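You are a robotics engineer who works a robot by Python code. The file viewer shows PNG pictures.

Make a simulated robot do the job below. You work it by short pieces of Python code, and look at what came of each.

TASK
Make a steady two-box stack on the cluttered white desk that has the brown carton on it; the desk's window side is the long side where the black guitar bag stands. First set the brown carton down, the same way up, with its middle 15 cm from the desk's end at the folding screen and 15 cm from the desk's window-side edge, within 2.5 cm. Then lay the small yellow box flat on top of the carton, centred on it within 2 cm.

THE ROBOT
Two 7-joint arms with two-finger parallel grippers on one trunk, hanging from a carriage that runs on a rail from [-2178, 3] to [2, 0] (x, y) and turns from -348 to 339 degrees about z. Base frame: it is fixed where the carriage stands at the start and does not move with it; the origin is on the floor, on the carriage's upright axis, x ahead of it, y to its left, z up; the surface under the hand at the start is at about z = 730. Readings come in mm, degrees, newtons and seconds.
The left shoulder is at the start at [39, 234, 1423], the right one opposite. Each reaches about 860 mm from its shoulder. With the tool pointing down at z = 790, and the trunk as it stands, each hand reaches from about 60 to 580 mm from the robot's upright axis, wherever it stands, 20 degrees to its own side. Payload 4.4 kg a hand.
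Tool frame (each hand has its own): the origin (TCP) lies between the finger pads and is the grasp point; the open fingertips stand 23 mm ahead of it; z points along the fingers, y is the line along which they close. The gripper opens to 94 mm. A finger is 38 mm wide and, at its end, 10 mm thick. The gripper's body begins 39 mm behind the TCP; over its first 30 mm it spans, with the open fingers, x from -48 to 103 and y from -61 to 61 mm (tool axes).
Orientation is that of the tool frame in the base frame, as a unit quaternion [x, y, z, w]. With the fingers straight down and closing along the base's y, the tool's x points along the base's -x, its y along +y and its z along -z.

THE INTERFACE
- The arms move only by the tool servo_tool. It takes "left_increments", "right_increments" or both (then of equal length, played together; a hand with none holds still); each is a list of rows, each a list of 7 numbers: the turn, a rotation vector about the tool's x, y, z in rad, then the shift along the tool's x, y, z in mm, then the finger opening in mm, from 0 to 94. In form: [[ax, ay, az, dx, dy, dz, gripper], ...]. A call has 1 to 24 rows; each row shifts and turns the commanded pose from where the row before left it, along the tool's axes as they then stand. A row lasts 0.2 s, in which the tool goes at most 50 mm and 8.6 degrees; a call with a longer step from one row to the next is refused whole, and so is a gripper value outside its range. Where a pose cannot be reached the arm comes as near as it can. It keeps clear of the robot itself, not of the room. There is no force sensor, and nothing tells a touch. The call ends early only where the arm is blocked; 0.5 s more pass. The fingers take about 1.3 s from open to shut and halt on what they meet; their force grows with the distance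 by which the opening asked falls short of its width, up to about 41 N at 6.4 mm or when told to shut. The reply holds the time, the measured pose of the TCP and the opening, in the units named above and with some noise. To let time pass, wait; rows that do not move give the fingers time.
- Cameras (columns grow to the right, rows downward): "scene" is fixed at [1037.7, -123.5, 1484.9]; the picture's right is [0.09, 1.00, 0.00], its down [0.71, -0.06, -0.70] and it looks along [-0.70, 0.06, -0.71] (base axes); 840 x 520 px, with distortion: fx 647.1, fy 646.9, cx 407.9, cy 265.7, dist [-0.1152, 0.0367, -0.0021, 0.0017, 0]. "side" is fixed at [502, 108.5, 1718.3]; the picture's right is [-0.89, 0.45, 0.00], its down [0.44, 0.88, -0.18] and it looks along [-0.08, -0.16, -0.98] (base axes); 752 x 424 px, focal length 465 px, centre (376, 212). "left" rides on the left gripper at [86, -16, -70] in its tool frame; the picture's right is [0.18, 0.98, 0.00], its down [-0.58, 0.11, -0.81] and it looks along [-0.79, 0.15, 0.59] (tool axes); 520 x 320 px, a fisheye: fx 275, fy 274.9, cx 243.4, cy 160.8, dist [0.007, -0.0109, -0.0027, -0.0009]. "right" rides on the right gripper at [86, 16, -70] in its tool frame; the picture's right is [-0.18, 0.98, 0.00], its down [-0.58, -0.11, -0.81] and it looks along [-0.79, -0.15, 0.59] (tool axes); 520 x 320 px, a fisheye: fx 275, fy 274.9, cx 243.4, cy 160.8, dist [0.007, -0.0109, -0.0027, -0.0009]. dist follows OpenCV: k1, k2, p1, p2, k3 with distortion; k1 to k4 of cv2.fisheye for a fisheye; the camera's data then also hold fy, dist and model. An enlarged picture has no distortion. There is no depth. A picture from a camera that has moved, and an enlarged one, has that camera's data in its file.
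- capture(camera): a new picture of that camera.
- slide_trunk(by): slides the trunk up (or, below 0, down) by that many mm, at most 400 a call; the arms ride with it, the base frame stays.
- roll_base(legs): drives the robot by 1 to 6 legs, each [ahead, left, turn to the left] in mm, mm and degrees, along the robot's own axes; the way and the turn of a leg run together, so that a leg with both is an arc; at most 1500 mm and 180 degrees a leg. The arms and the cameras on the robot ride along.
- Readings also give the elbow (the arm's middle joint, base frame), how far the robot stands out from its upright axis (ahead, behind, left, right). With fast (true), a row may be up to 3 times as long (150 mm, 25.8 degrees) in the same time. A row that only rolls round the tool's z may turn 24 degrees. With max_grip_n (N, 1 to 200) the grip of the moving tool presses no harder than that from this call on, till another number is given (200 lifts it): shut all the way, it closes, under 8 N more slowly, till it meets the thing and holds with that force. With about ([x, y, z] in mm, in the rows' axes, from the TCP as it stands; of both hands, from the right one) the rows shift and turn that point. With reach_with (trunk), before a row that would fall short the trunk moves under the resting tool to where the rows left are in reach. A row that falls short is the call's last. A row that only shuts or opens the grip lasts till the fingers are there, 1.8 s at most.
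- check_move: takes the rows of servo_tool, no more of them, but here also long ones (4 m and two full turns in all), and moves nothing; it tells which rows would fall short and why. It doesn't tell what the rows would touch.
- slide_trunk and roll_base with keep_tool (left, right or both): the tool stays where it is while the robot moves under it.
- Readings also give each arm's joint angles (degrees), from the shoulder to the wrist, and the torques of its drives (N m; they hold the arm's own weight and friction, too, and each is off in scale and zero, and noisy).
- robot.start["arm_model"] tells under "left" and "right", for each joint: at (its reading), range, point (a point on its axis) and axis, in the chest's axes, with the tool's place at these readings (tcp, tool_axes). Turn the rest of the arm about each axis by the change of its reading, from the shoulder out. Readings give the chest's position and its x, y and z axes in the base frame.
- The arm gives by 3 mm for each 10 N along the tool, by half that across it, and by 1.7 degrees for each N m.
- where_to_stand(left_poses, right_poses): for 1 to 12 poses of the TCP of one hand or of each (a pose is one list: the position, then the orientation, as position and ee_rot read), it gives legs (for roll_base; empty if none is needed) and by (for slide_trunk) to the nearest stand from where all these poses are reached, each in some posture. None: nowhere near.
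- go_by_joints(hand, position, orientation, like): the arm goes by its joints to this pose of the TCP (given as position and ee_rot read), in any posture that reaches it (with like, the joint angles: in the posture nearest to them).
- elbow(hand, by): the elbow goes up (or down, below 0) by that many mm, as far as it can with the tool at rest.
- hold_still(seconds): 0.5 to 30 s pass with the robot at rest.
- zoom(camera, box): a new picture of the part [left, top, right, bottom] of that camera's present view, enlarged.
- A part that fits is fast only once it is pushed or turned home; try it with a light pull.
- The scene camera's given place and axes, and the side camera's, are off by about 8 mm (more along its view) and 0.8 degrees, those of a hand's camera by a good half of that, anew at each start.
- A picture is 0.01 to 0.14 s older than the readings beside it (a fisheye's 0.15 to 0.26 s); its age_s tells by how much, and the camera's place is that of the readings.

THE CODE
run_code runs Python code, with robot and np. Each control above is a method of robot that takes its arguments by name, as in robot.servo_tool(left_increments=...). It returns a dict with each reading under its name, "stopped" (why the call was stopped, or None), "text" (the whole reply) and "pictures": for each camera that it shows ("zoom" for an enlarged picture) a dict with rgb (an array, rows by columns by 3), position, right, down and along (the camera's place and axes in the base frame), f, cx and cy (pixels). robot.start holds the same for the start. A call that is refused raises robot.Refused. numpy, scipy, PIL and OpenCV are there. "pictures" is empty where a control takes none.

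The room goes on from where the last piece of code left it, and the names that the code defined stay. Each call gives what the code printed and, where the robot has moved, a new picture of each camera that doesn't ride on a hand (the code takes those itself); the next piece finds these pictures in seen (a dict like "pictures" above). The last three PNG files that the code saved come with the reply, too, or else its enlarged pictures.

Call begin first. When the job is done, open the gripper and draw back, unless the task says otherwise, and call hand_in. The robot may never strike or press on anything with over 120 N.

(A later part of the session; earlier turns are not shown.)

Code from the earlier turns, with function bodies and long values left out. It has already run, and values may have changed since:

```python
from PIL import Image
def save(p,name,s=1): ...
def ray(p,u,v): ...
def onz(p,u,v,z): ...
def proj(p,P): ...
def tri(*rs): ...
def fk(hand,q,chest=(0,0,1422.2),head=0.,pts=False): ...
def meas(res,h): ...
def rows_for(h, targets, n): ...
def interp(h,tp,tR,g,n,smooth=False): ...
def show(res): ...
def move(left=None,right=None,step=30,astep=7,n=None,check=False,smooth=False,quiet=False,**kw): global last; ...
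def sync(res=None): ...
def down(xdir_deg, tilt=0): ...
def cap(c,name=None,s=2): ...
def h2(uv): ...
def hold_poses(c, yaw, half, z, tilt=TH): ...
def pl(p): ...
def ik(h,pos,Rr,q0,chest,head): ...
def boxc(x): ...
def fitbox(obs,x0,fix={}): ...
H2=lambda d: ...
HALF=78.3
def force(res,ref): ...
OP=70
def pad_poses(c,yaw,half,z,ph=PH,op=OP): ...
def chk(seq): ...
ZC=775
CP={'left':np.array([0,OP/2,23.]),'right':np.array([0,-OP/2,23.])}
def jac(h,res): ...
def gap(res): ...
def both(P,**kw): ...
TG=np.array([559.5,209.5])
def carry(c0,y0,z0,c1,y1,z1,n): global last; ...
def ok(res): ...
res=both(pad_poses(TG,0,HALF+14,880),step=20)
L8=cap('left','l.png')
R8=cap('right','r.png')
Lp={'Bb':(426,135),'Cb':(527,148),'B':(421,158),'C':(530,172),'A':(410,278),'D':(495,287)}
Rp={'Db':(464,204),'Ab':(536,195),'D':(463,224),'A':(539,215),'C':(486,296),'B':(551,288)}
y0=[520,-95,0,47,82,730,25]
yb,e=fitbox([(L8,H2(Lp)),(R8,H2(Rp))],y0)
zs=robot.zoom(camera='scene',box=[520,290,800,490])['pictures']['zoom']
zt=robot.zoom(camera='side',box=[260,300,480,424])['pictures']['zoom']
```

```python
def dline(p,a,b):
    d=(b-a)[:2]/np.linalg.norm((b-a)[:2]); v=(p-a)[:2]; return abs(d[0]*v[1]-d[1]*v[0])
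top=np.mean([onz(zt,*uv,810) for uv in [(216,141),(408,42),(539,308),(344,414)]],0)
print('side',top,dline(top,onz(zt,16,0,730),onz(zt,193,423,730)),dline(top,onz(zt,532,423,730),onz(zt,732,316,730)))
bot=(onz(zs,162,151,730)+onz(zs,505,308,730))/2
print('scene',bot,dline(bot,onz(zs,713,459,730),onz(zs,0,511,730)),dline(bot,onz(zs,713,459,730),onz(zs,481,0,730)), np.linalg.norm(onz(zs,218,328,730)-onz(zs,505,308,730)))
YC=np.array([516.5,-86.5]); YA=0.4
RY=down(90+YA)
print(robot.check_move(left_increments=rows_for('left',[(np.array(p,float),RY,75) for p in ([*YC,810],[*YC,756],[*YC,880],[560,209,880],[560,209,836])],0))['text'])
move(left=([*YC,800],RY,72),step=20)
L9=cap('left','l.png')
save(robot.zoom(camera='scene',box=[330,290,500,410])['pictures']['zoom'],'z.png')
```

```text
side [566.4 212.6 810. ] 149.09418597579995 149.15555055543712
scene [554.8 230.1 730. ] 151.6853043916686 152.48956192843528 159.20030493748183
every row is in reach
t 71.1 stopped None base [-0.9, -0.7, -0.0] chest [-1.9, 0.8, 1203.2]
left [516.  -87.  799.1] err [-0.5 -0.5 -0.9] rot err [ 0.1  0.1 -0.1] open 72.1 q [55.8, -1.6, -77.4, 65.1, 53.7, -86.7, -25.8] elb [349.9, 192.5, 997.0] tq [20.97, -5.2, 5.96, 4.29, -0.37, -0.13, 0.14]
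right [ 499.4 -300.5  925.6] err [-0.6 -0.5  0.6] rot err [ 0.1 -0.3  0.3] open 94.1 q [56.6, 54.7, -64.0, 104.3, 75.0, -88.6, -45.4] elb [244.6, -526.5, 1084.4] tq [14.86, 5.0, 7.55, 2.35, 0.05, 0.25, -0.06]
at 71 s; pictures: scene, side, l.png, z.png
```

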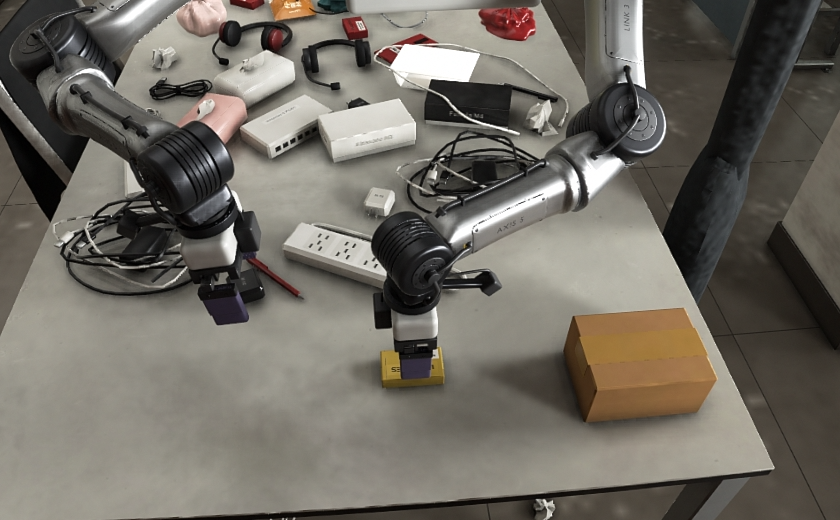

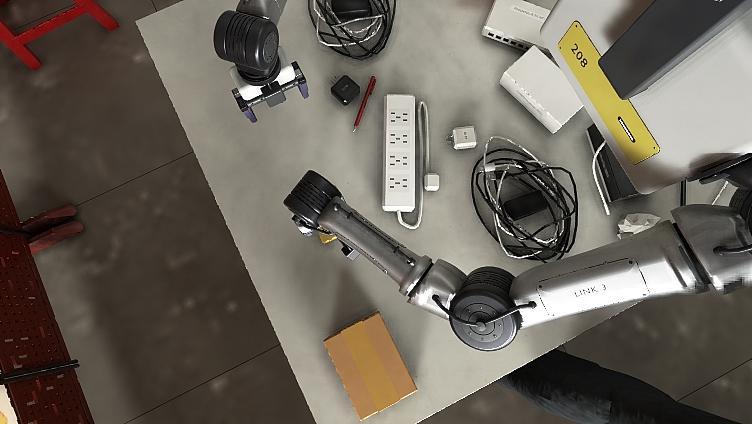

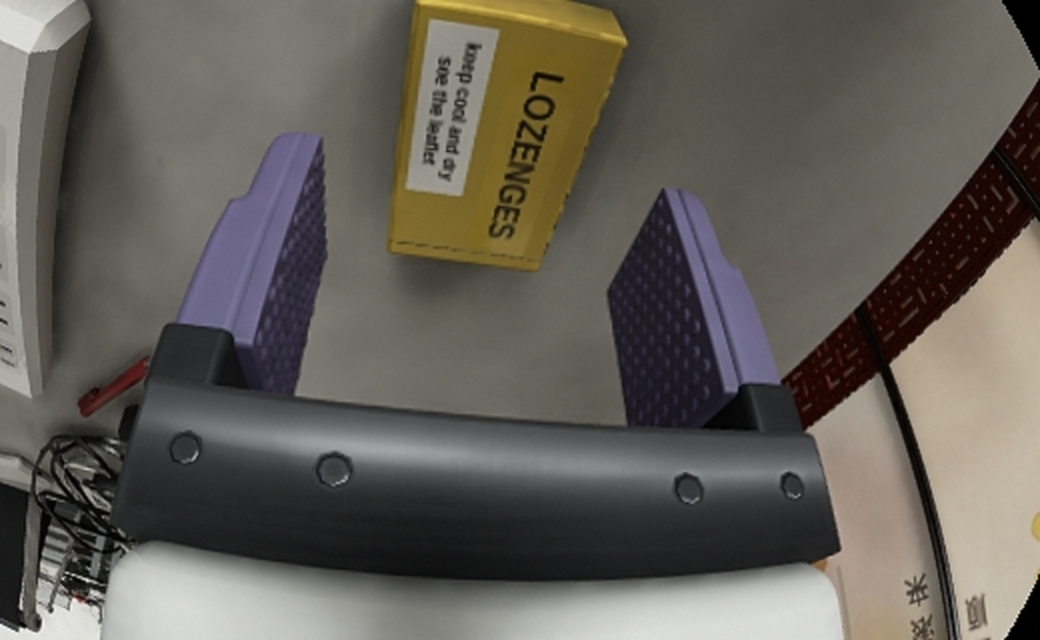

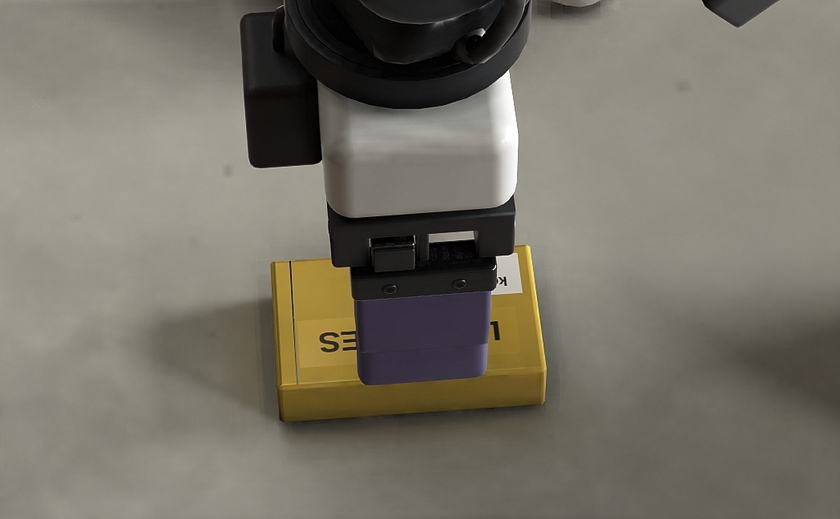

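```python
move(left=([*YC,757.5],RY,72),step=9)
res=move(left=(None,None,0),n=1,max_grip_n=8,quiet=True)
res=robot.hold_still(seconds=0.6); show(res); grip=res
La=cap('left')
res=move(left=([*YC,790],RY,0),step=10)
Lb=cap('left')
Image.fromarray(np.hstack([La['rgb'],Lb['rgb']])).save('l.png')
save(robot.zoom(camera='scene',box=[330,290,500,410])['pictures']['zoom'],'z.png')
```

```text
t 72.5 stopped None base [-0.9, -0.7, -0.0] chest [-2.1, 0.4, 1201.4]
left [515.6 -86.  758.1] err [-0.9  0.5  0.6] rot err [ 0.1  0.1 -0.1] open 72.1 q [54.0, -3.2, -79.8, 59.0, 53.1, -81.3, -27.9] elb [344.4, 180.8, 985.4] tq [20.92, -6.45, 5.46, 3.4, -0.37, -0.13, 0.16]
right [ 499.4 -300.2  925.5] err [-0.6 -0.2  0.5] rot err [ 0.1 -0.3  0.3] open 94.1 q [56.7, 54.7, -64.0, 104.3, 75.0, -88.7, -45.4] elb [246.9, -522.6, 1082.0] tq [15.04, 4.48, 7.83, 2.61, -0.01, 0.21, -0.01]
t 75.2 stopped None base [-0.9, -0.7, -0.0] chest [-2.1, 0.3, 1201.4]
left [515.6 -86.3 758. ] err [-0.9  0.2  0.5] rot err [ 0.   0.  -0.1] open 49.2 q [54.0, -3.2, -79.8, 59.0, 53.1, -81.2, -27.9] elb [344.4, 180.8, 985.4] tq [21.12, -6.04, 5.58, 3.86, -0.26, -0.21, 0.11]
right [ 499.5 -300.4  925.5] err [-0.5 -0.4  0.5] rot err [ 0.1 -0.3  0.3] open 94.1 q [56.6, 54.7, -64.0, 104.3, 75.0, -88.7, -45.4] elb [246.9, -522.6, 1082.0] tq [14.93, 5.01, 7.73, 2.53, 0.01, 0.15, -0.01]
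t 76.4 stopped None base [-0.9, -0.7, -0.0] chest [-2.0, 0.3, 1201.4]
left [516.4 -85.9 789.3] err [-0.1  0.6 -0.7] rot err [ 0.   0.  -0.1] open 49.2 q [55.7, -1.8, -78.5, 64.0, 54.0, -85.2, -26.0] elb [351.5, 192.9, 998.6] tq [21.62, -6.02, 6.41, 3.82, -0.21, -0.27, 0.1]
right [ 499.6 -300.4  925.6] err [-0.4 -0.4  0.6] rot err [ 0.1 -0.3  0.3] open 94.1 q [56.6, 54.7, -64.0, 104.3, 75.0, -88.7, -45.4] elb [246.9, -522.6, 1082.0] tq [15.28, 4.82, 7.71, 2.43, -0.01, 0.16, 0.0]
at 76 s; pictures: scene, side, l.png, z.png
```

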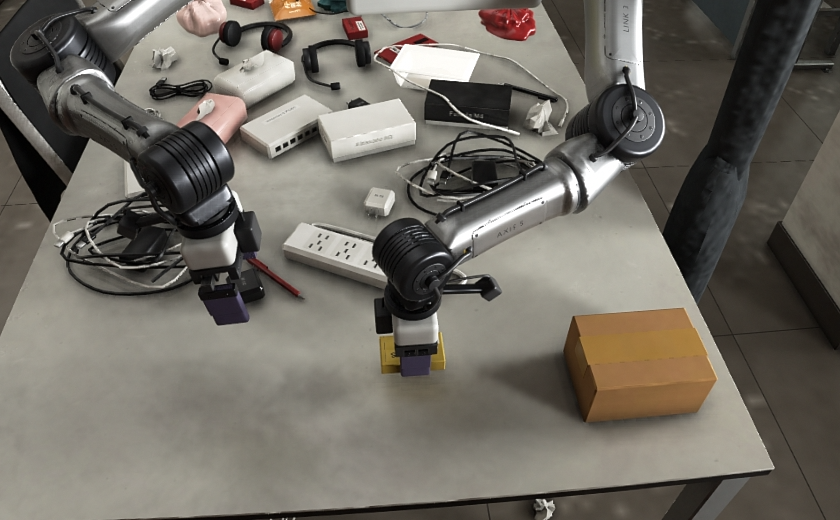

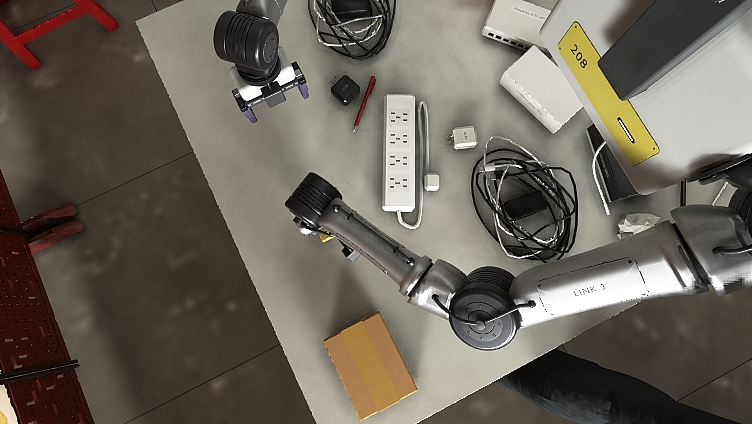

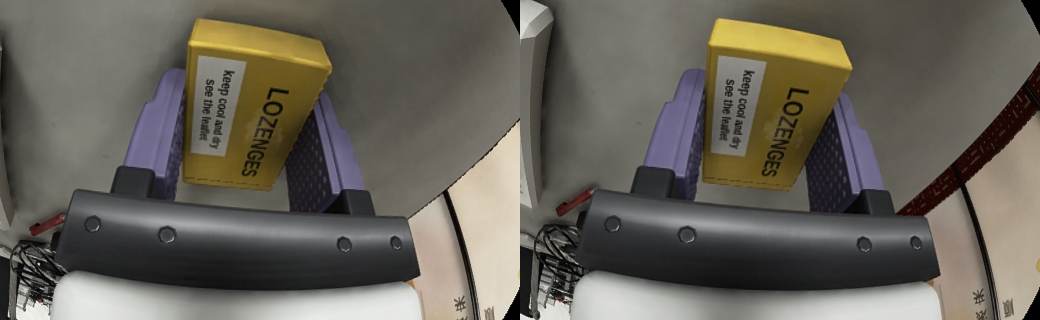

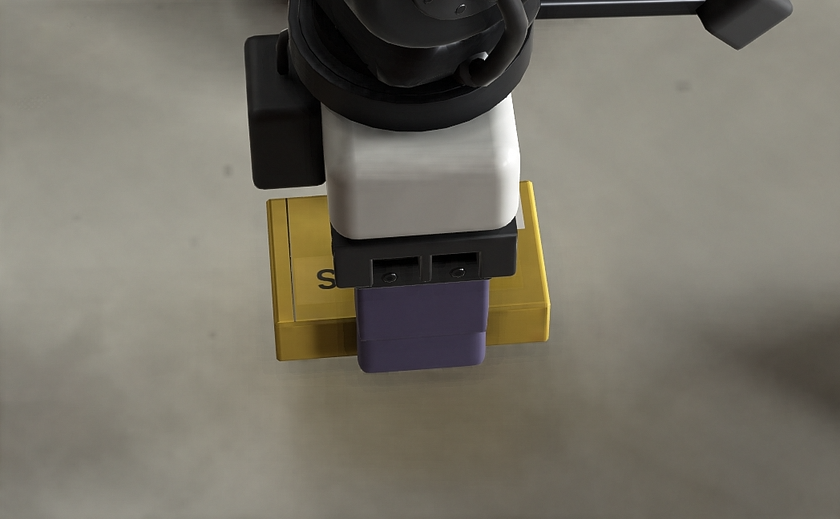

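```python
RY0=down(90)
move(left=([*YC,875],RY,0),step=20,quiet=True)
res=move(left=([545,100,875],RY0,0),step=25,smooth=True); 
if res['left_elbow'][1]>340:
    res=robot.elbow(hand='left',by=-45); show(res)
res=move(left=([560,209.5,875],RY0,0),step=20,smooth=True)
Lb=cap('left','l.png')
zs2=robot.zoom(camera='scene',box=[520,250,800,450])['pictures']['zoom'];save(zs2,'z.png')
```

```text
t 80.1 stopped None base [-0.9, -0.7, -0.0] chest [-2.1, 0.3, 1201.3]
left [543.   99.6 875.6] err [-2.  -0.4  0.6] rot err [-0.2 -0.1 -0.2] open 26.2 q [59.3, 24.5, -71.0, 88.2, 62.0, -93.4, -32.1] elb [348.2, 362.0, 1030.8] tq [22.07, 0.27, 7.76, 3.52, -0.17, -0.26, 0.12]
right [ 499.5 -300.3  925.5] err [-0.5 -0.3  0.5] rot err [ 0.1 -0.3  0.3] open 94.1 q [56.6, 54.7, -64.0, 104.4, 75.1, -88.7, -45.4] elb [246.9, -522.6, 1082.0] tq [15.59, 4.76, 7.52, 2.44, -0.03, 0.1, 0.0]
t 81.4 stopped None base [-0.9, -0.7, -0.0] chest [-2.0, 0.4, 1201.7]
left [543.2  99.3 875.8] err [-1.8 -0.7  0.8] rot err [-0.2 -0.2 -0.2] open 5.7 q [51.7, 21.1, -59.0, 88.0, 53.4, -100.9, -36.9] elb [330.1, 346.7, 992.4] tq [21.61, -0.19, 6.7, 4.44, -0.2, -0.08, 0.02]
right [ 499.6 -300.2  925.5] err [-0.4 -0.2  0.5] rot err [ 0.1 -0.3  0.3] open 94.1 q [56.6, 54.7, -64.0, 104.3, 75.0, -88.7, -45.4] elb [246.0, -523.2, 1083.0] tq [15.65, 4.85, 7.76, 2.43, -0.02, 0.24, -0.02]
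t 83.2 stopped None base [-0.9, -0.7, -0.0] chest [-2.1, 0.3, 1201.7]
left [558.9 210.4 874. ] err [-1.1  0.9 -1. ] rot err [-0.1 -0.1 -0.3] open 0.0 q [50.7, 32.6, -55.5, 88.5, 57.1, -98.1, -46.9] elb [306.9, 411.6, 1008.9] tq [21.03, 2.18, 6.83, 4.06, -0.39, -0.28, 0.15]
right [ 499.4 -300.4  925.5] err [-0.6 -0.4  0.5] rot err [ 0.1 -0.3  0.3] open 94.1 q [56.6, 54.7, -64.0, 104.3, 75.0, -88.7, -45.4] elb [246.0, -523.2, 1083.0] tq [15.39, 4.63, 7.38, 2.63, -0.09, 0.13, 0.04]
at 83 s; pictures: scene, side, l.png, z.png
```

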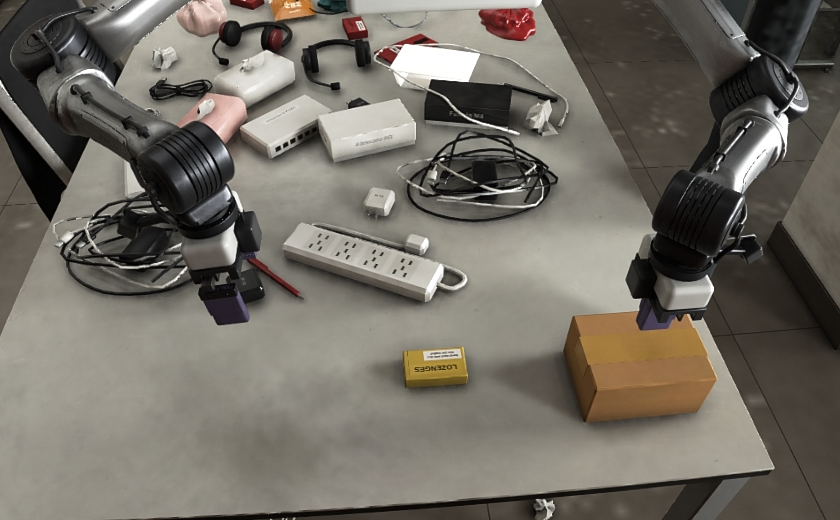

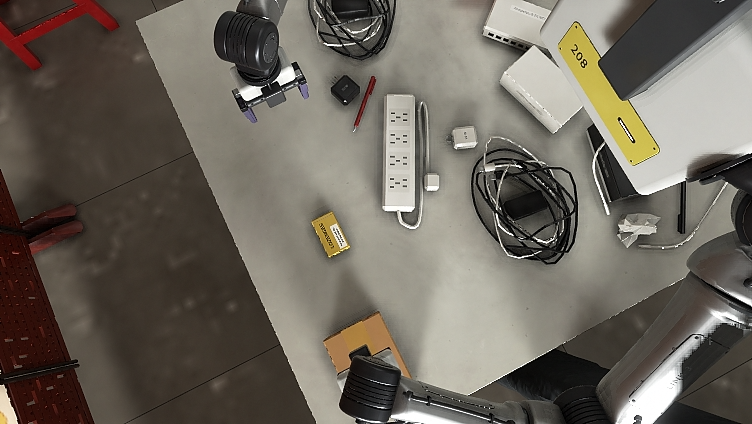

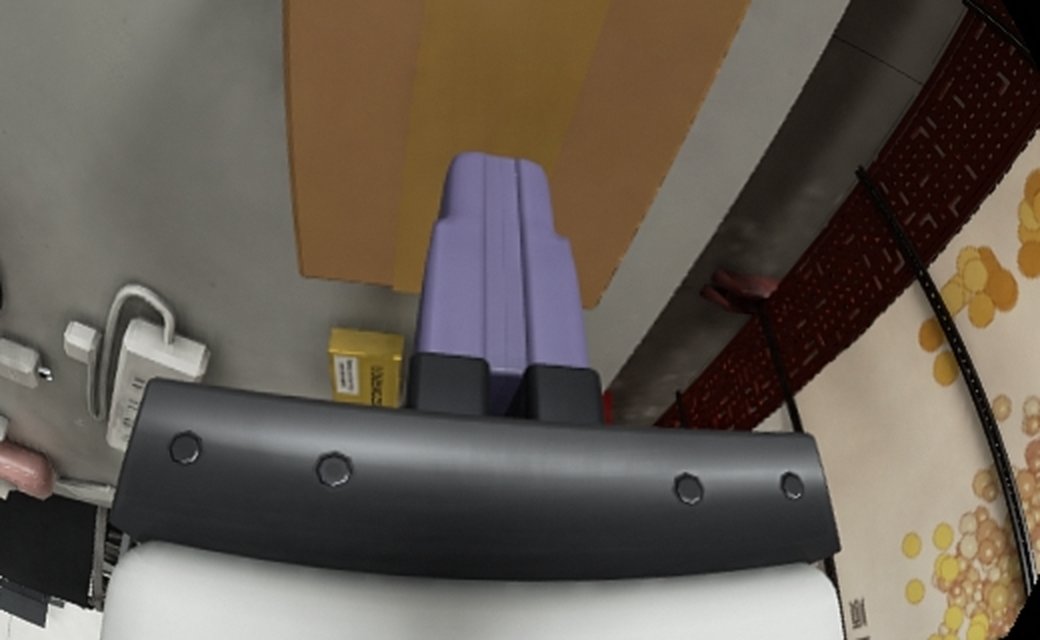

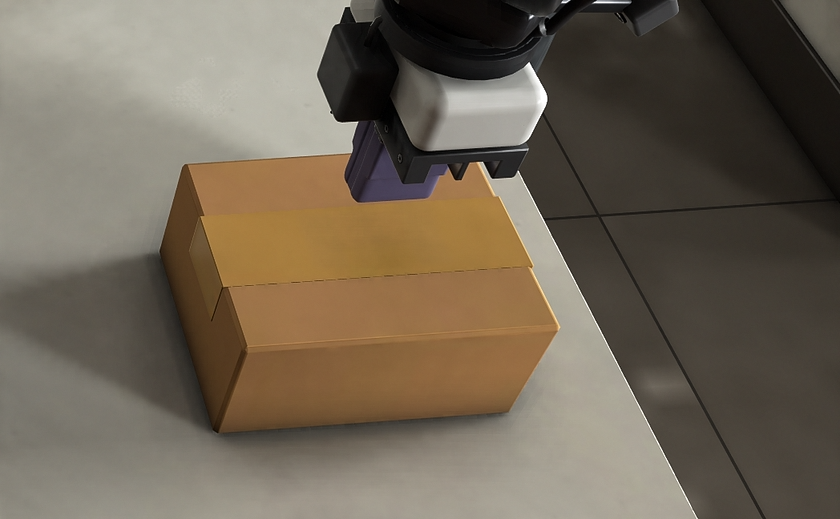

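```python
res=move(left=([515,40,880],RY0,94),step=25,max_grip_n=200)
L8=cap('left','l.png');R8=cap('right','r.png')
save(robot.zoom(camera='scene',box=[370,320,500,410])['pictures']['zoom'],'z.png')
```

```text
t 85.2 stopped None base [-0.9, -0.7, -0.0] chest [-2.1, 0.2, 1201.7]
left [514.3  40.6 879.7] err [-0.7  0.6 -0.3] rot err [ 0.1 -0.2 -0.2] open 94.0 q [51.1, 15.3, -61.0, 90.6, 51.3, -103.8, -29.6] elb [335.3, 307.1, 980.6] tq [21.13, -2.64, 6.38, 3.82, -0.34, -0.06, 0.09]
right [ 499.4 -300.5  925.6] err [-0.6 -0.5  0.6] rot err [ 0.1 -0.3  0.3] open 94.1 q [56.6, 54.7, -64.0, 104.3, 75.0, -88.7, -45.4] elb [246.0, -523.2, 1083.0] tq [14.85, 5.12, 7.76, 2.64, 0.04, 0.21, -0.05]
at 85 s; pictures: scene, side, l.png, r.png, z.png
```

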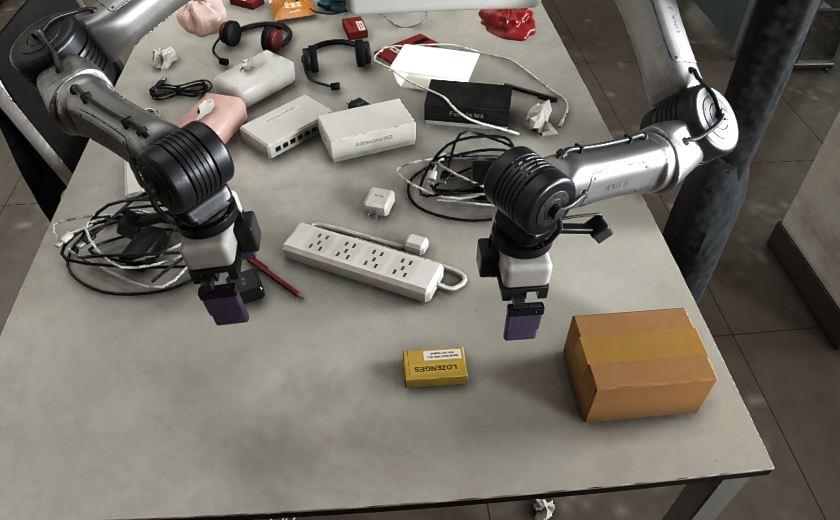

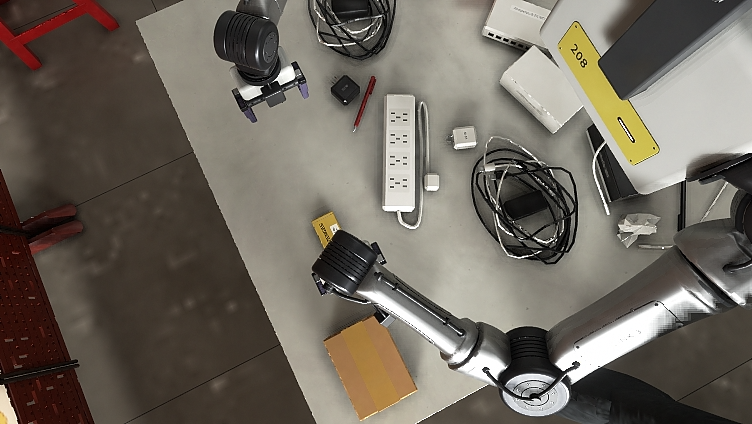

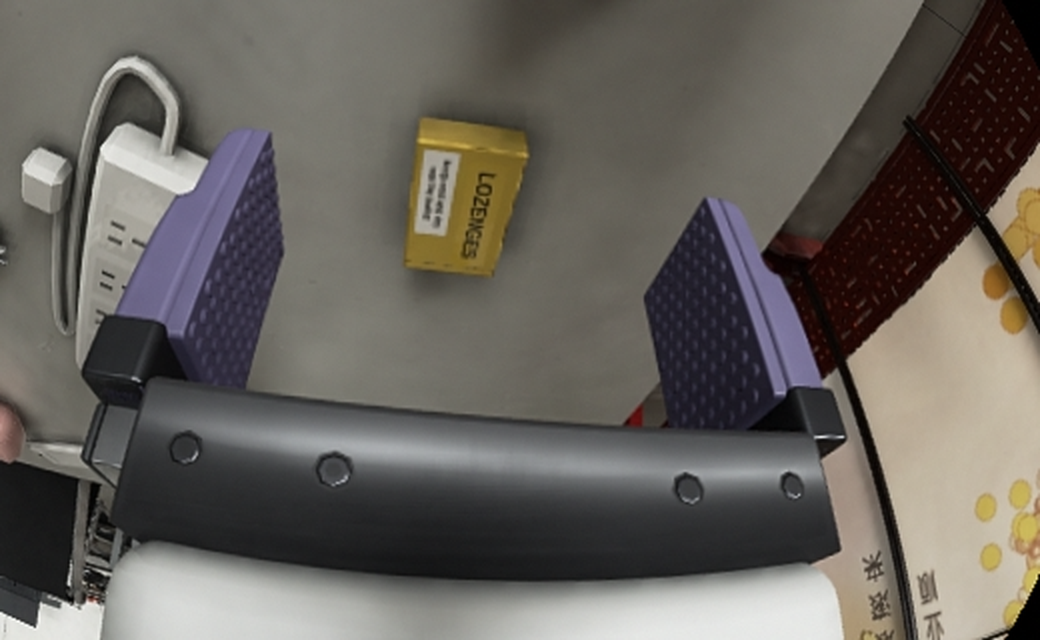

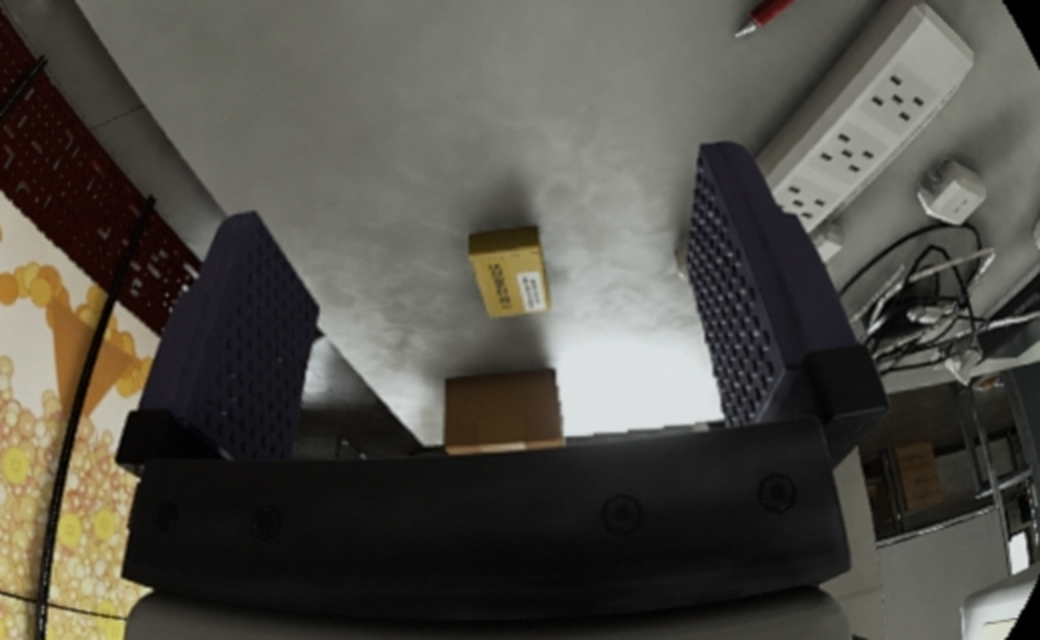

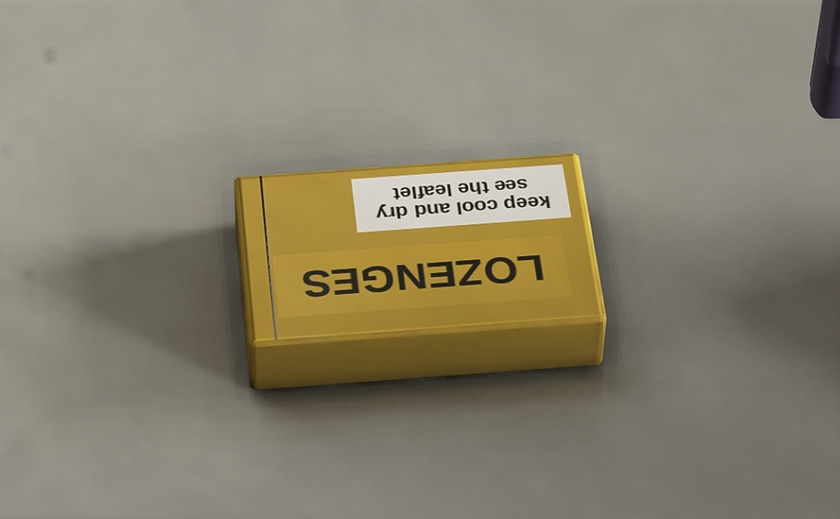

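```python
Lp={'Bb':(420,117),'Cb':(525,130),'B':(416,141),'C':(528,155),'A':(405,266),'D':(493,276)}
Rp={'Db':(470,234),'Ab':(538,226),'D':(470,254),'A':(541,245),'C':(490,318),'B':(550,310)}
yb,e=fitbox([(L8,H2(Lp)),(R8,H2(Rp))],y0); print(yb,e)
YC=yb[:2].copy(); RY=down(90+yb[2])
move(left=([*YC,795],RY,70),step=20,quiet=True)
move(left=([*YC,755.3],RY,70),step=8)
res=move(left=(None,None,0),n=1,max_grip_n=20,quiet=True); print(res['time'],res['left_opening'])
res=robot.hold_still(seconds=1); show(res); grip=res
ims=[cap('left')]
res=move(left=([*YC,764],RY,0),n=2,quiet=True); print(res['time'],res['left_opening'],res['left_position'])
res=robot.hold_still(seconds=3); print(res['time'],res['left_opening']); ims.append(cap('left'))
for dy in (40,0):
    res=move(left=([YC[0],YC[1]+dy,764],RY,0),step=12,smooth=True,quiet=True); print(res['time'],res['left_opening'])
res=robot.hold_still(seconds=3); print(res['time'],res['left_opening']); ims.append(cap('left'))
Image.fromarray(np.hstack([p['rgb'][0:230,130:370] for p in ims])).resize((1440,460),Image.LANCZOS).save('l.png')
save(robot.zoom(camera='scene',box=[370,320,500,410])['pictures']['zoom'],'z.png')
```

```text
[519.8 -56.3   0.5  49.2  83.4 731.8  19.1] 0.401907830105396
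t 88.3 stopped None base [-0.9, -0.7, -0.0] chest [-2.3, 0.3, 1201.7]
left [518.8 -56.4 756.3] err [-1.  -0.1  1. ] rot err [-0.2 -0.1 -0.2] open 70.2 q [47.2, -0.6, -67.6, 63.3, 42.7, -86.9, -33.4] elb [319.0, 201.1, 956.7] tq [20.63, -5.29, 4.94, 5.29, -0.36, -0.23, 0.12]
right [ 499.2 -300.4  925.5] err [-0.8 -0.4  0.5] rot err [ 0.1 -0.3  0.3] open 94.1 q [56.6, 54.7, -64.0, 104.3, 75.0, -88.7, -45.4] elb [246.0, -523.2, 1083.0] tq [15.16, 4.8, 7.82, 2.53, -0.01, 0.24, 0.0]
89.9 48.6
t 90.9 stopped None base [-0.9, -0.7, -0.0] chest [-2.1, 0.3, 1201.7]
left [519.1 -56.2 756.4] err [-0.7  0.1  1.1] rot err [-0.2 -0.1 -0.2] open 48.3 q [47.2, -0.6, -67.6, 63.3, 42.7, -86.9, -33.4] elb [319.0, 201.1, 956.7] tq [20.46, -6.1, 4.84, 4.75, -0.25, -0.21, 0.11]
right [ 499.5 -300.4  925.5] err [-0.5 -0.4  0.5] rot err [ 0.1 -0.3  0.3] open 94.1 q [56.6, 54.7, -64.0, 104.3, 75.0, -88.7, -45.4] elb [246.0, -523.2, 1083.0] tq [15.35, 4.89, 7.76, 2.4, -0.05, 0.18, -0.01]
91.7 48.3 [518.9, -56.4, 766.1]
94.7 48.3
95.9 48.3
97.1 48.3
100.1 48.3
at 100 s; pictures: scene, side, l.png, z.png
```

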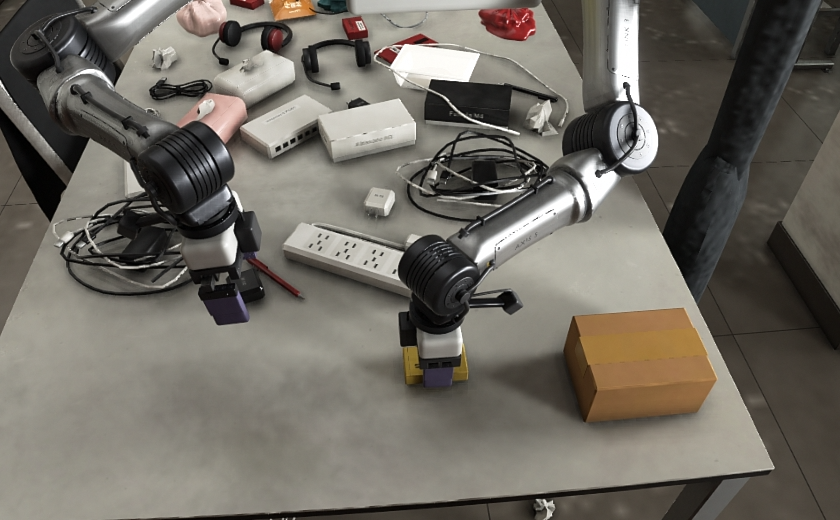

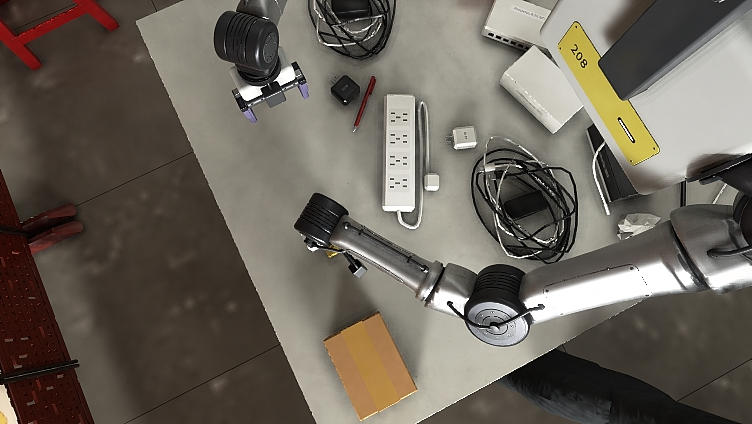

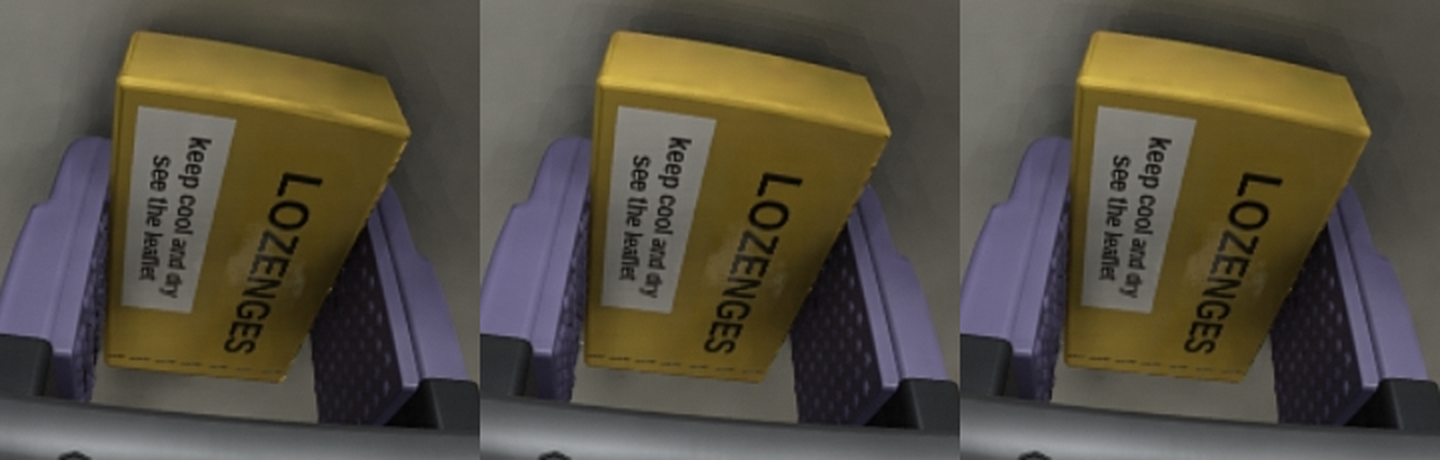

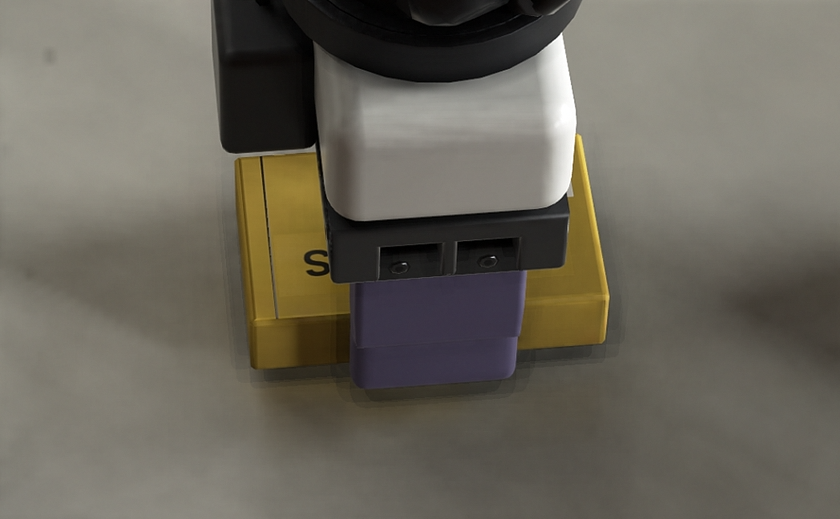

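```python
for tp,Rr in (([*YC,855],RY),([545,100,855],RY0),([560.5,209.5,855],RY0)):
    res=move(left=(tp,Rr,0),step=14,smooth=True,quiet=True,max_grip_n=20); print(res['time'],res['left_position'],res['left_opening'],res['left_elbow'])
    if res['left_opening']<46 or res['stopped']: break
Lb=cap('left','l.png')
zs2=robot.zoom(camera='scene',box=[520,250,800,450])['pictures']['zoom'];save(zs2,'z.png')
```

```text
101.9 [519.2, -56.5, 855.8] 48.3 [343.6, 218.1, 978.3]
104.7 [545.5, 101.2, 856.2] 48.3 [322.0, 343.0, 985.8]
106.8 [560.7, 208.5, 857.0] 48.3 [299.7, 410.3, 1000.8]
at 107 s; pictures: scene, side, l.png, z.png
```

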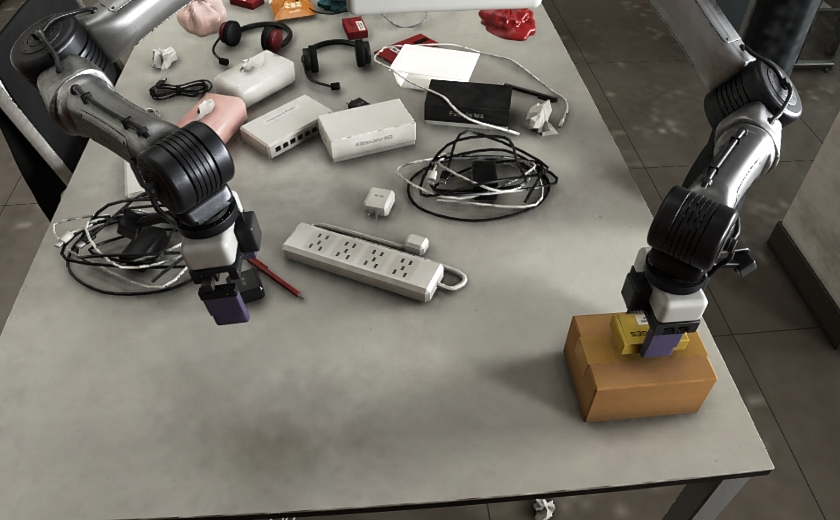

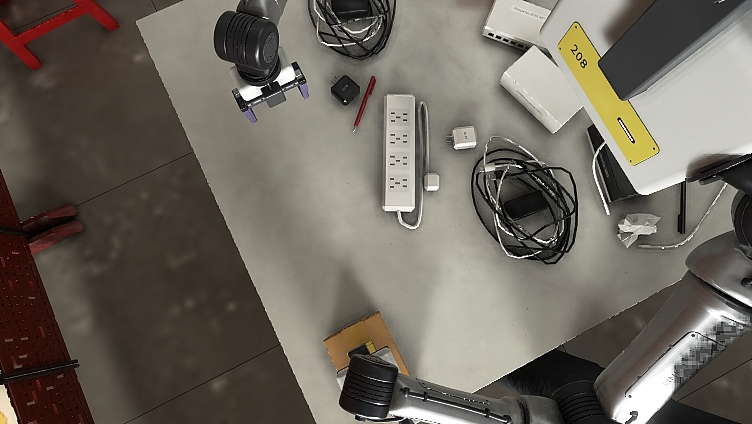

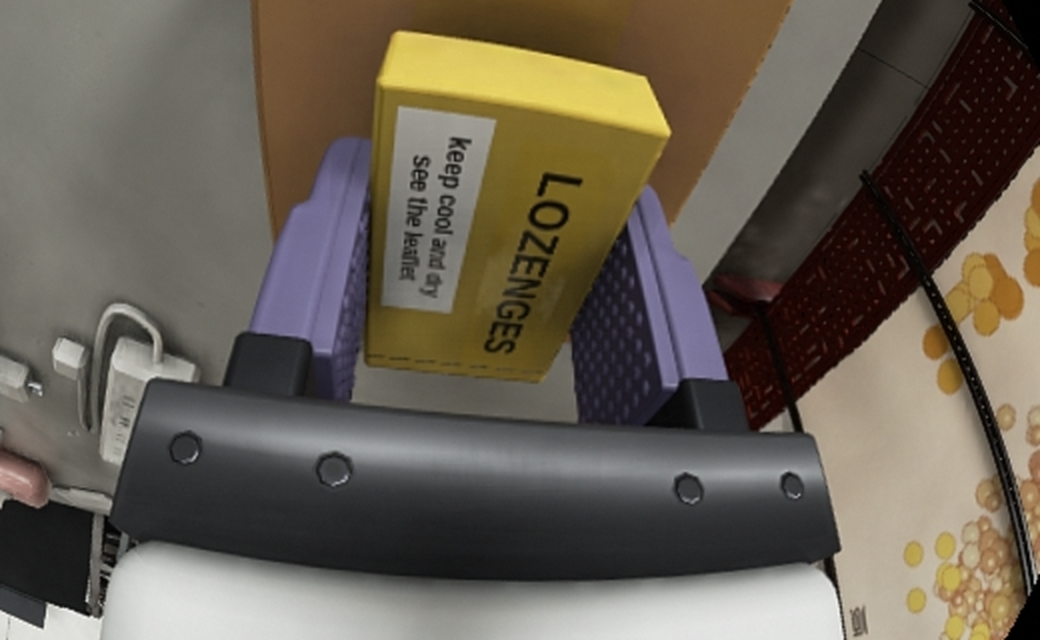

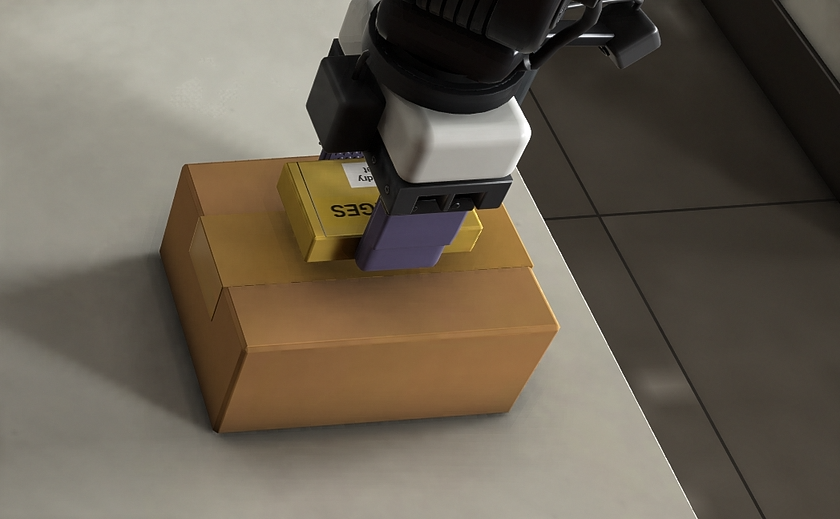

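```python
for uv in [(252,0),(272,235),(790,0),(680,218)]: print(onz(Lb,*h2(uv),810))
CP['left']=np.array([0,0,0.])
ref=move(left=([560.5,209.8,843],RY0,0),step=4,quiet=True); print(ref['left_position'])
for z in (839,837,835.5,834.5):
    res=move(left=([560.5,209.8,z],RY0,0),n=1,quiet=True); print(z,res['left_position'],res['left_opening']); F=force(res,ref)
    if res['left_position'][2]<836.3 or F['left'][2]<-4: break
Lc=cap('left','l.png')
zs2=robot.zoom(camera='scene',box=[570,290,730,400])['pictures']['zoom'];save(zs2,'z.png')
```

```text
[501.5 248.5 810. ]
[500.8 172.5 810. ]
[618.8 273.7 810. ]
[620.6 201.4 810. ]
[561.4, 208.6, 842.6]
839 [560.5, 208.8, 839.5] 48.3
F {'left': array([-0.8,  0.2,  1.3]), 'right': array([ 0.4, -0. , -0.6])}
837 [560.4, 209.1, 838.0] 48.3
F {'left': array([ 0.1, -0.1, -0. ]), 'right': array([0.1, 0. , 0.3])}
835.5 [560.2, 208.0, 835.8] 48.3
F {'left': array([-0.1, -0.2,  0.4]), 'right': array([ 0.3, -0.1, -0.2])}
at 110 s; pictures: scene, side, l.png, z.png
```

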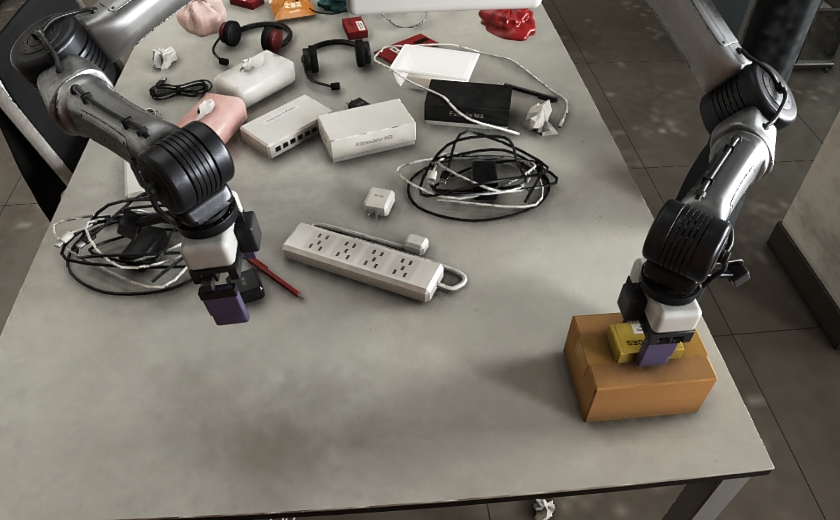

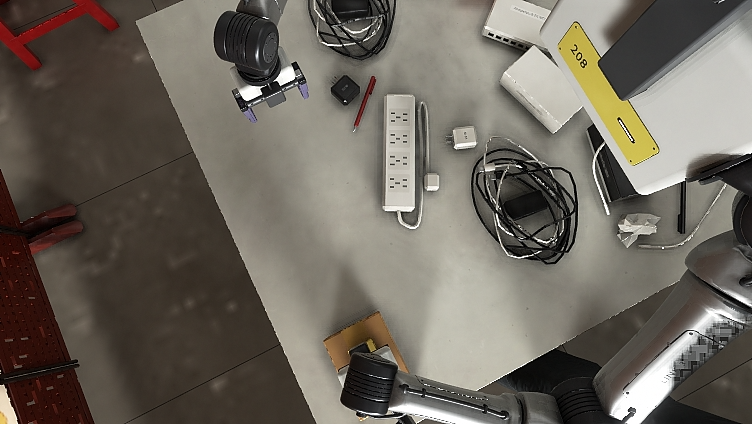

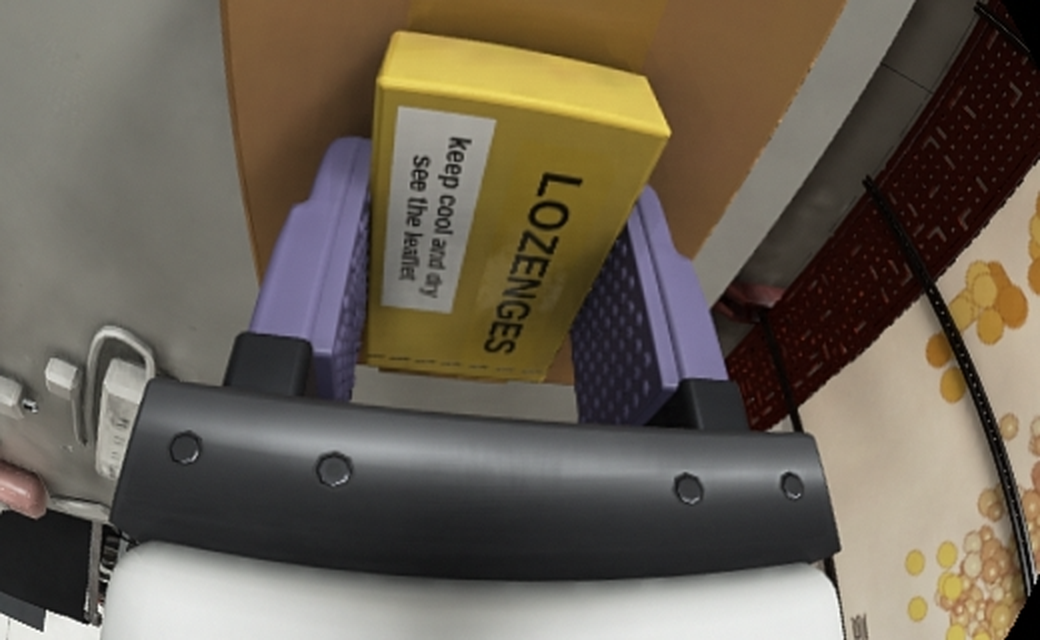

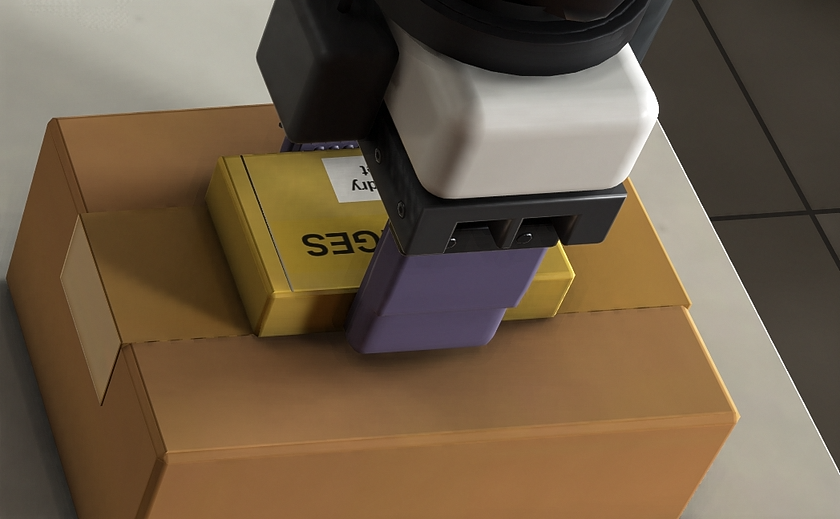

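```python
move(left=([560.5,209.8,835],RY0,0),n=1,quiet=True)
res=move(left=(None,None,76),n=1,quiet=True); print(res['left_opening'])
res=robot.hold_still(seconds=0.5); print(res['left_opening'])
if res['left_opening']>70:
    move(left=([560.5,209.8,905],RY0,76),step=12,quiet=True)
    move(left=([470,10,930],RY0,94),step=25,max_grip_n=200)
    robot.hold_still(seconds=3)
zs=robot.zoom(camera='scene',box=[520,290,800,490])['pictures']['zoom'];save(zs,'z.png')
zt=robot.zoom(camera='side',box=[260,300,480,424])['pictures']['zoom'];save(zt,'z2.png')
```

```text
76.4
76.4
t 115.6 stopped None base [-0.9, -0.7, -0.0] chest [-1.8, -0.4, 1201.3]
left [467.9  11.  931.1] err [-2.1  1.   1.1] rot err [-0.2 -0.2 -0.3] open 94.0 q [62.1, 17.3, -72.9, 100.8, 64.7, -101.8, -13.4] elb [366.9, 316.2, 1036.5] tq [21.27, -2.38, 7.84, 3.06, -0.21, -0.1, 0.06]
right [ 499.3 -300.5  925.7] err [-0.7 -0.5  0.7] rot err [ 0.1 -0.3  0.3] open 94.1 q [56.7, 54.8, -64.0, 104.4, 75.1, -88.8, -45.3] elb [248.9, -524.4, 1081.1] tq [15.13, 5.08, 7.68, 2.58, -0.02, 0.26, 0.02]
at 119 s; pictures: scene, side, z.png, z2.png
```

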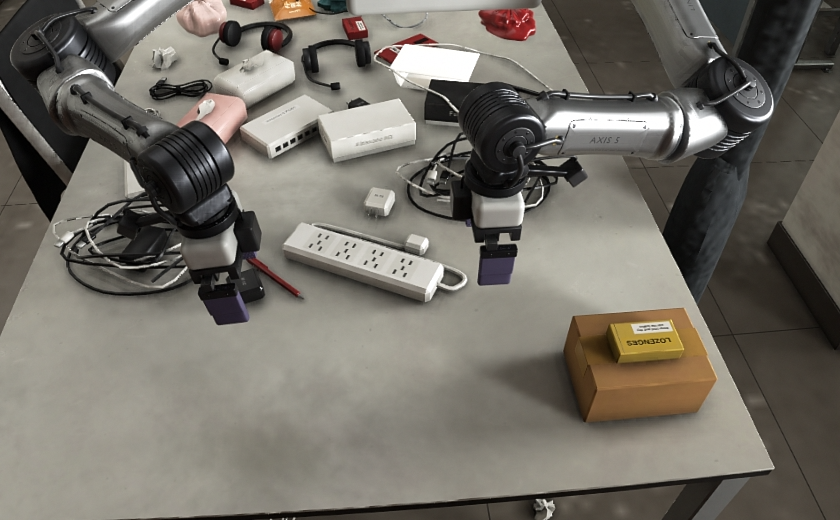

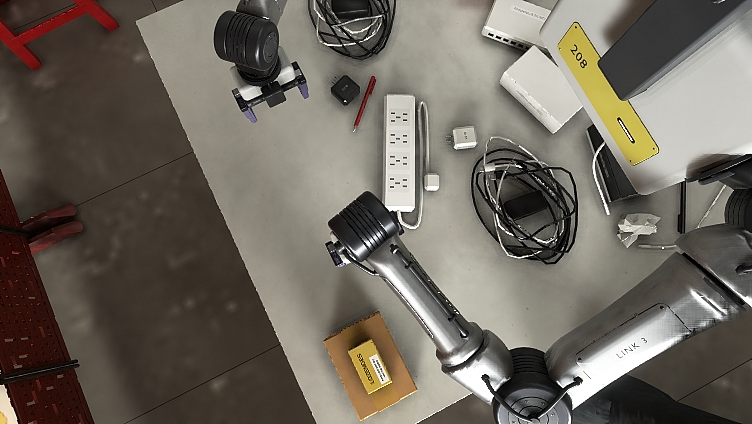

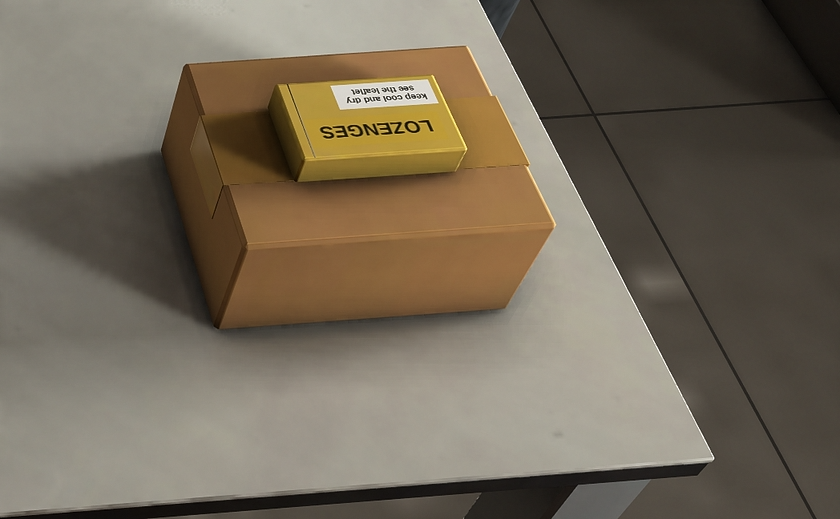

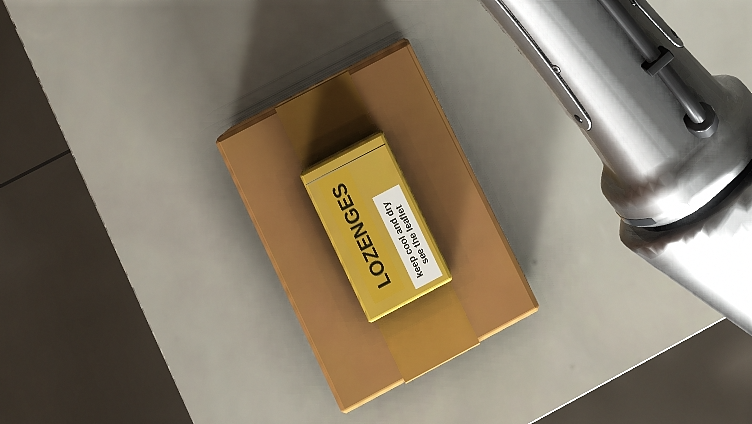

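```python
top=np.mean([onz(zt,*uv,810) for uv in [(216,141),(408,42),(539,308),(344,414)]],0)
yt=np.mean([onz(zt,*uv,829) for uv in [(301,176),(383,134),(452,279),(370,322)]],0)
print('carton from end / window edge',dline(top,onz(zt,16,0,730),onz(zt,193,423,730)),dline(top,onz(zt,532,423,730),onz(zt,725,319,730)),'yellow offset',(yt-top)[:2])
```

```text
carton from end / window edge 149.09418597579995 149.22977794145882 yellow offset [-0.6 -0.7]
at 119 s; pictures: none, as the robot has not moved
```

Request:
hand_in()

```text
Handed in.
```

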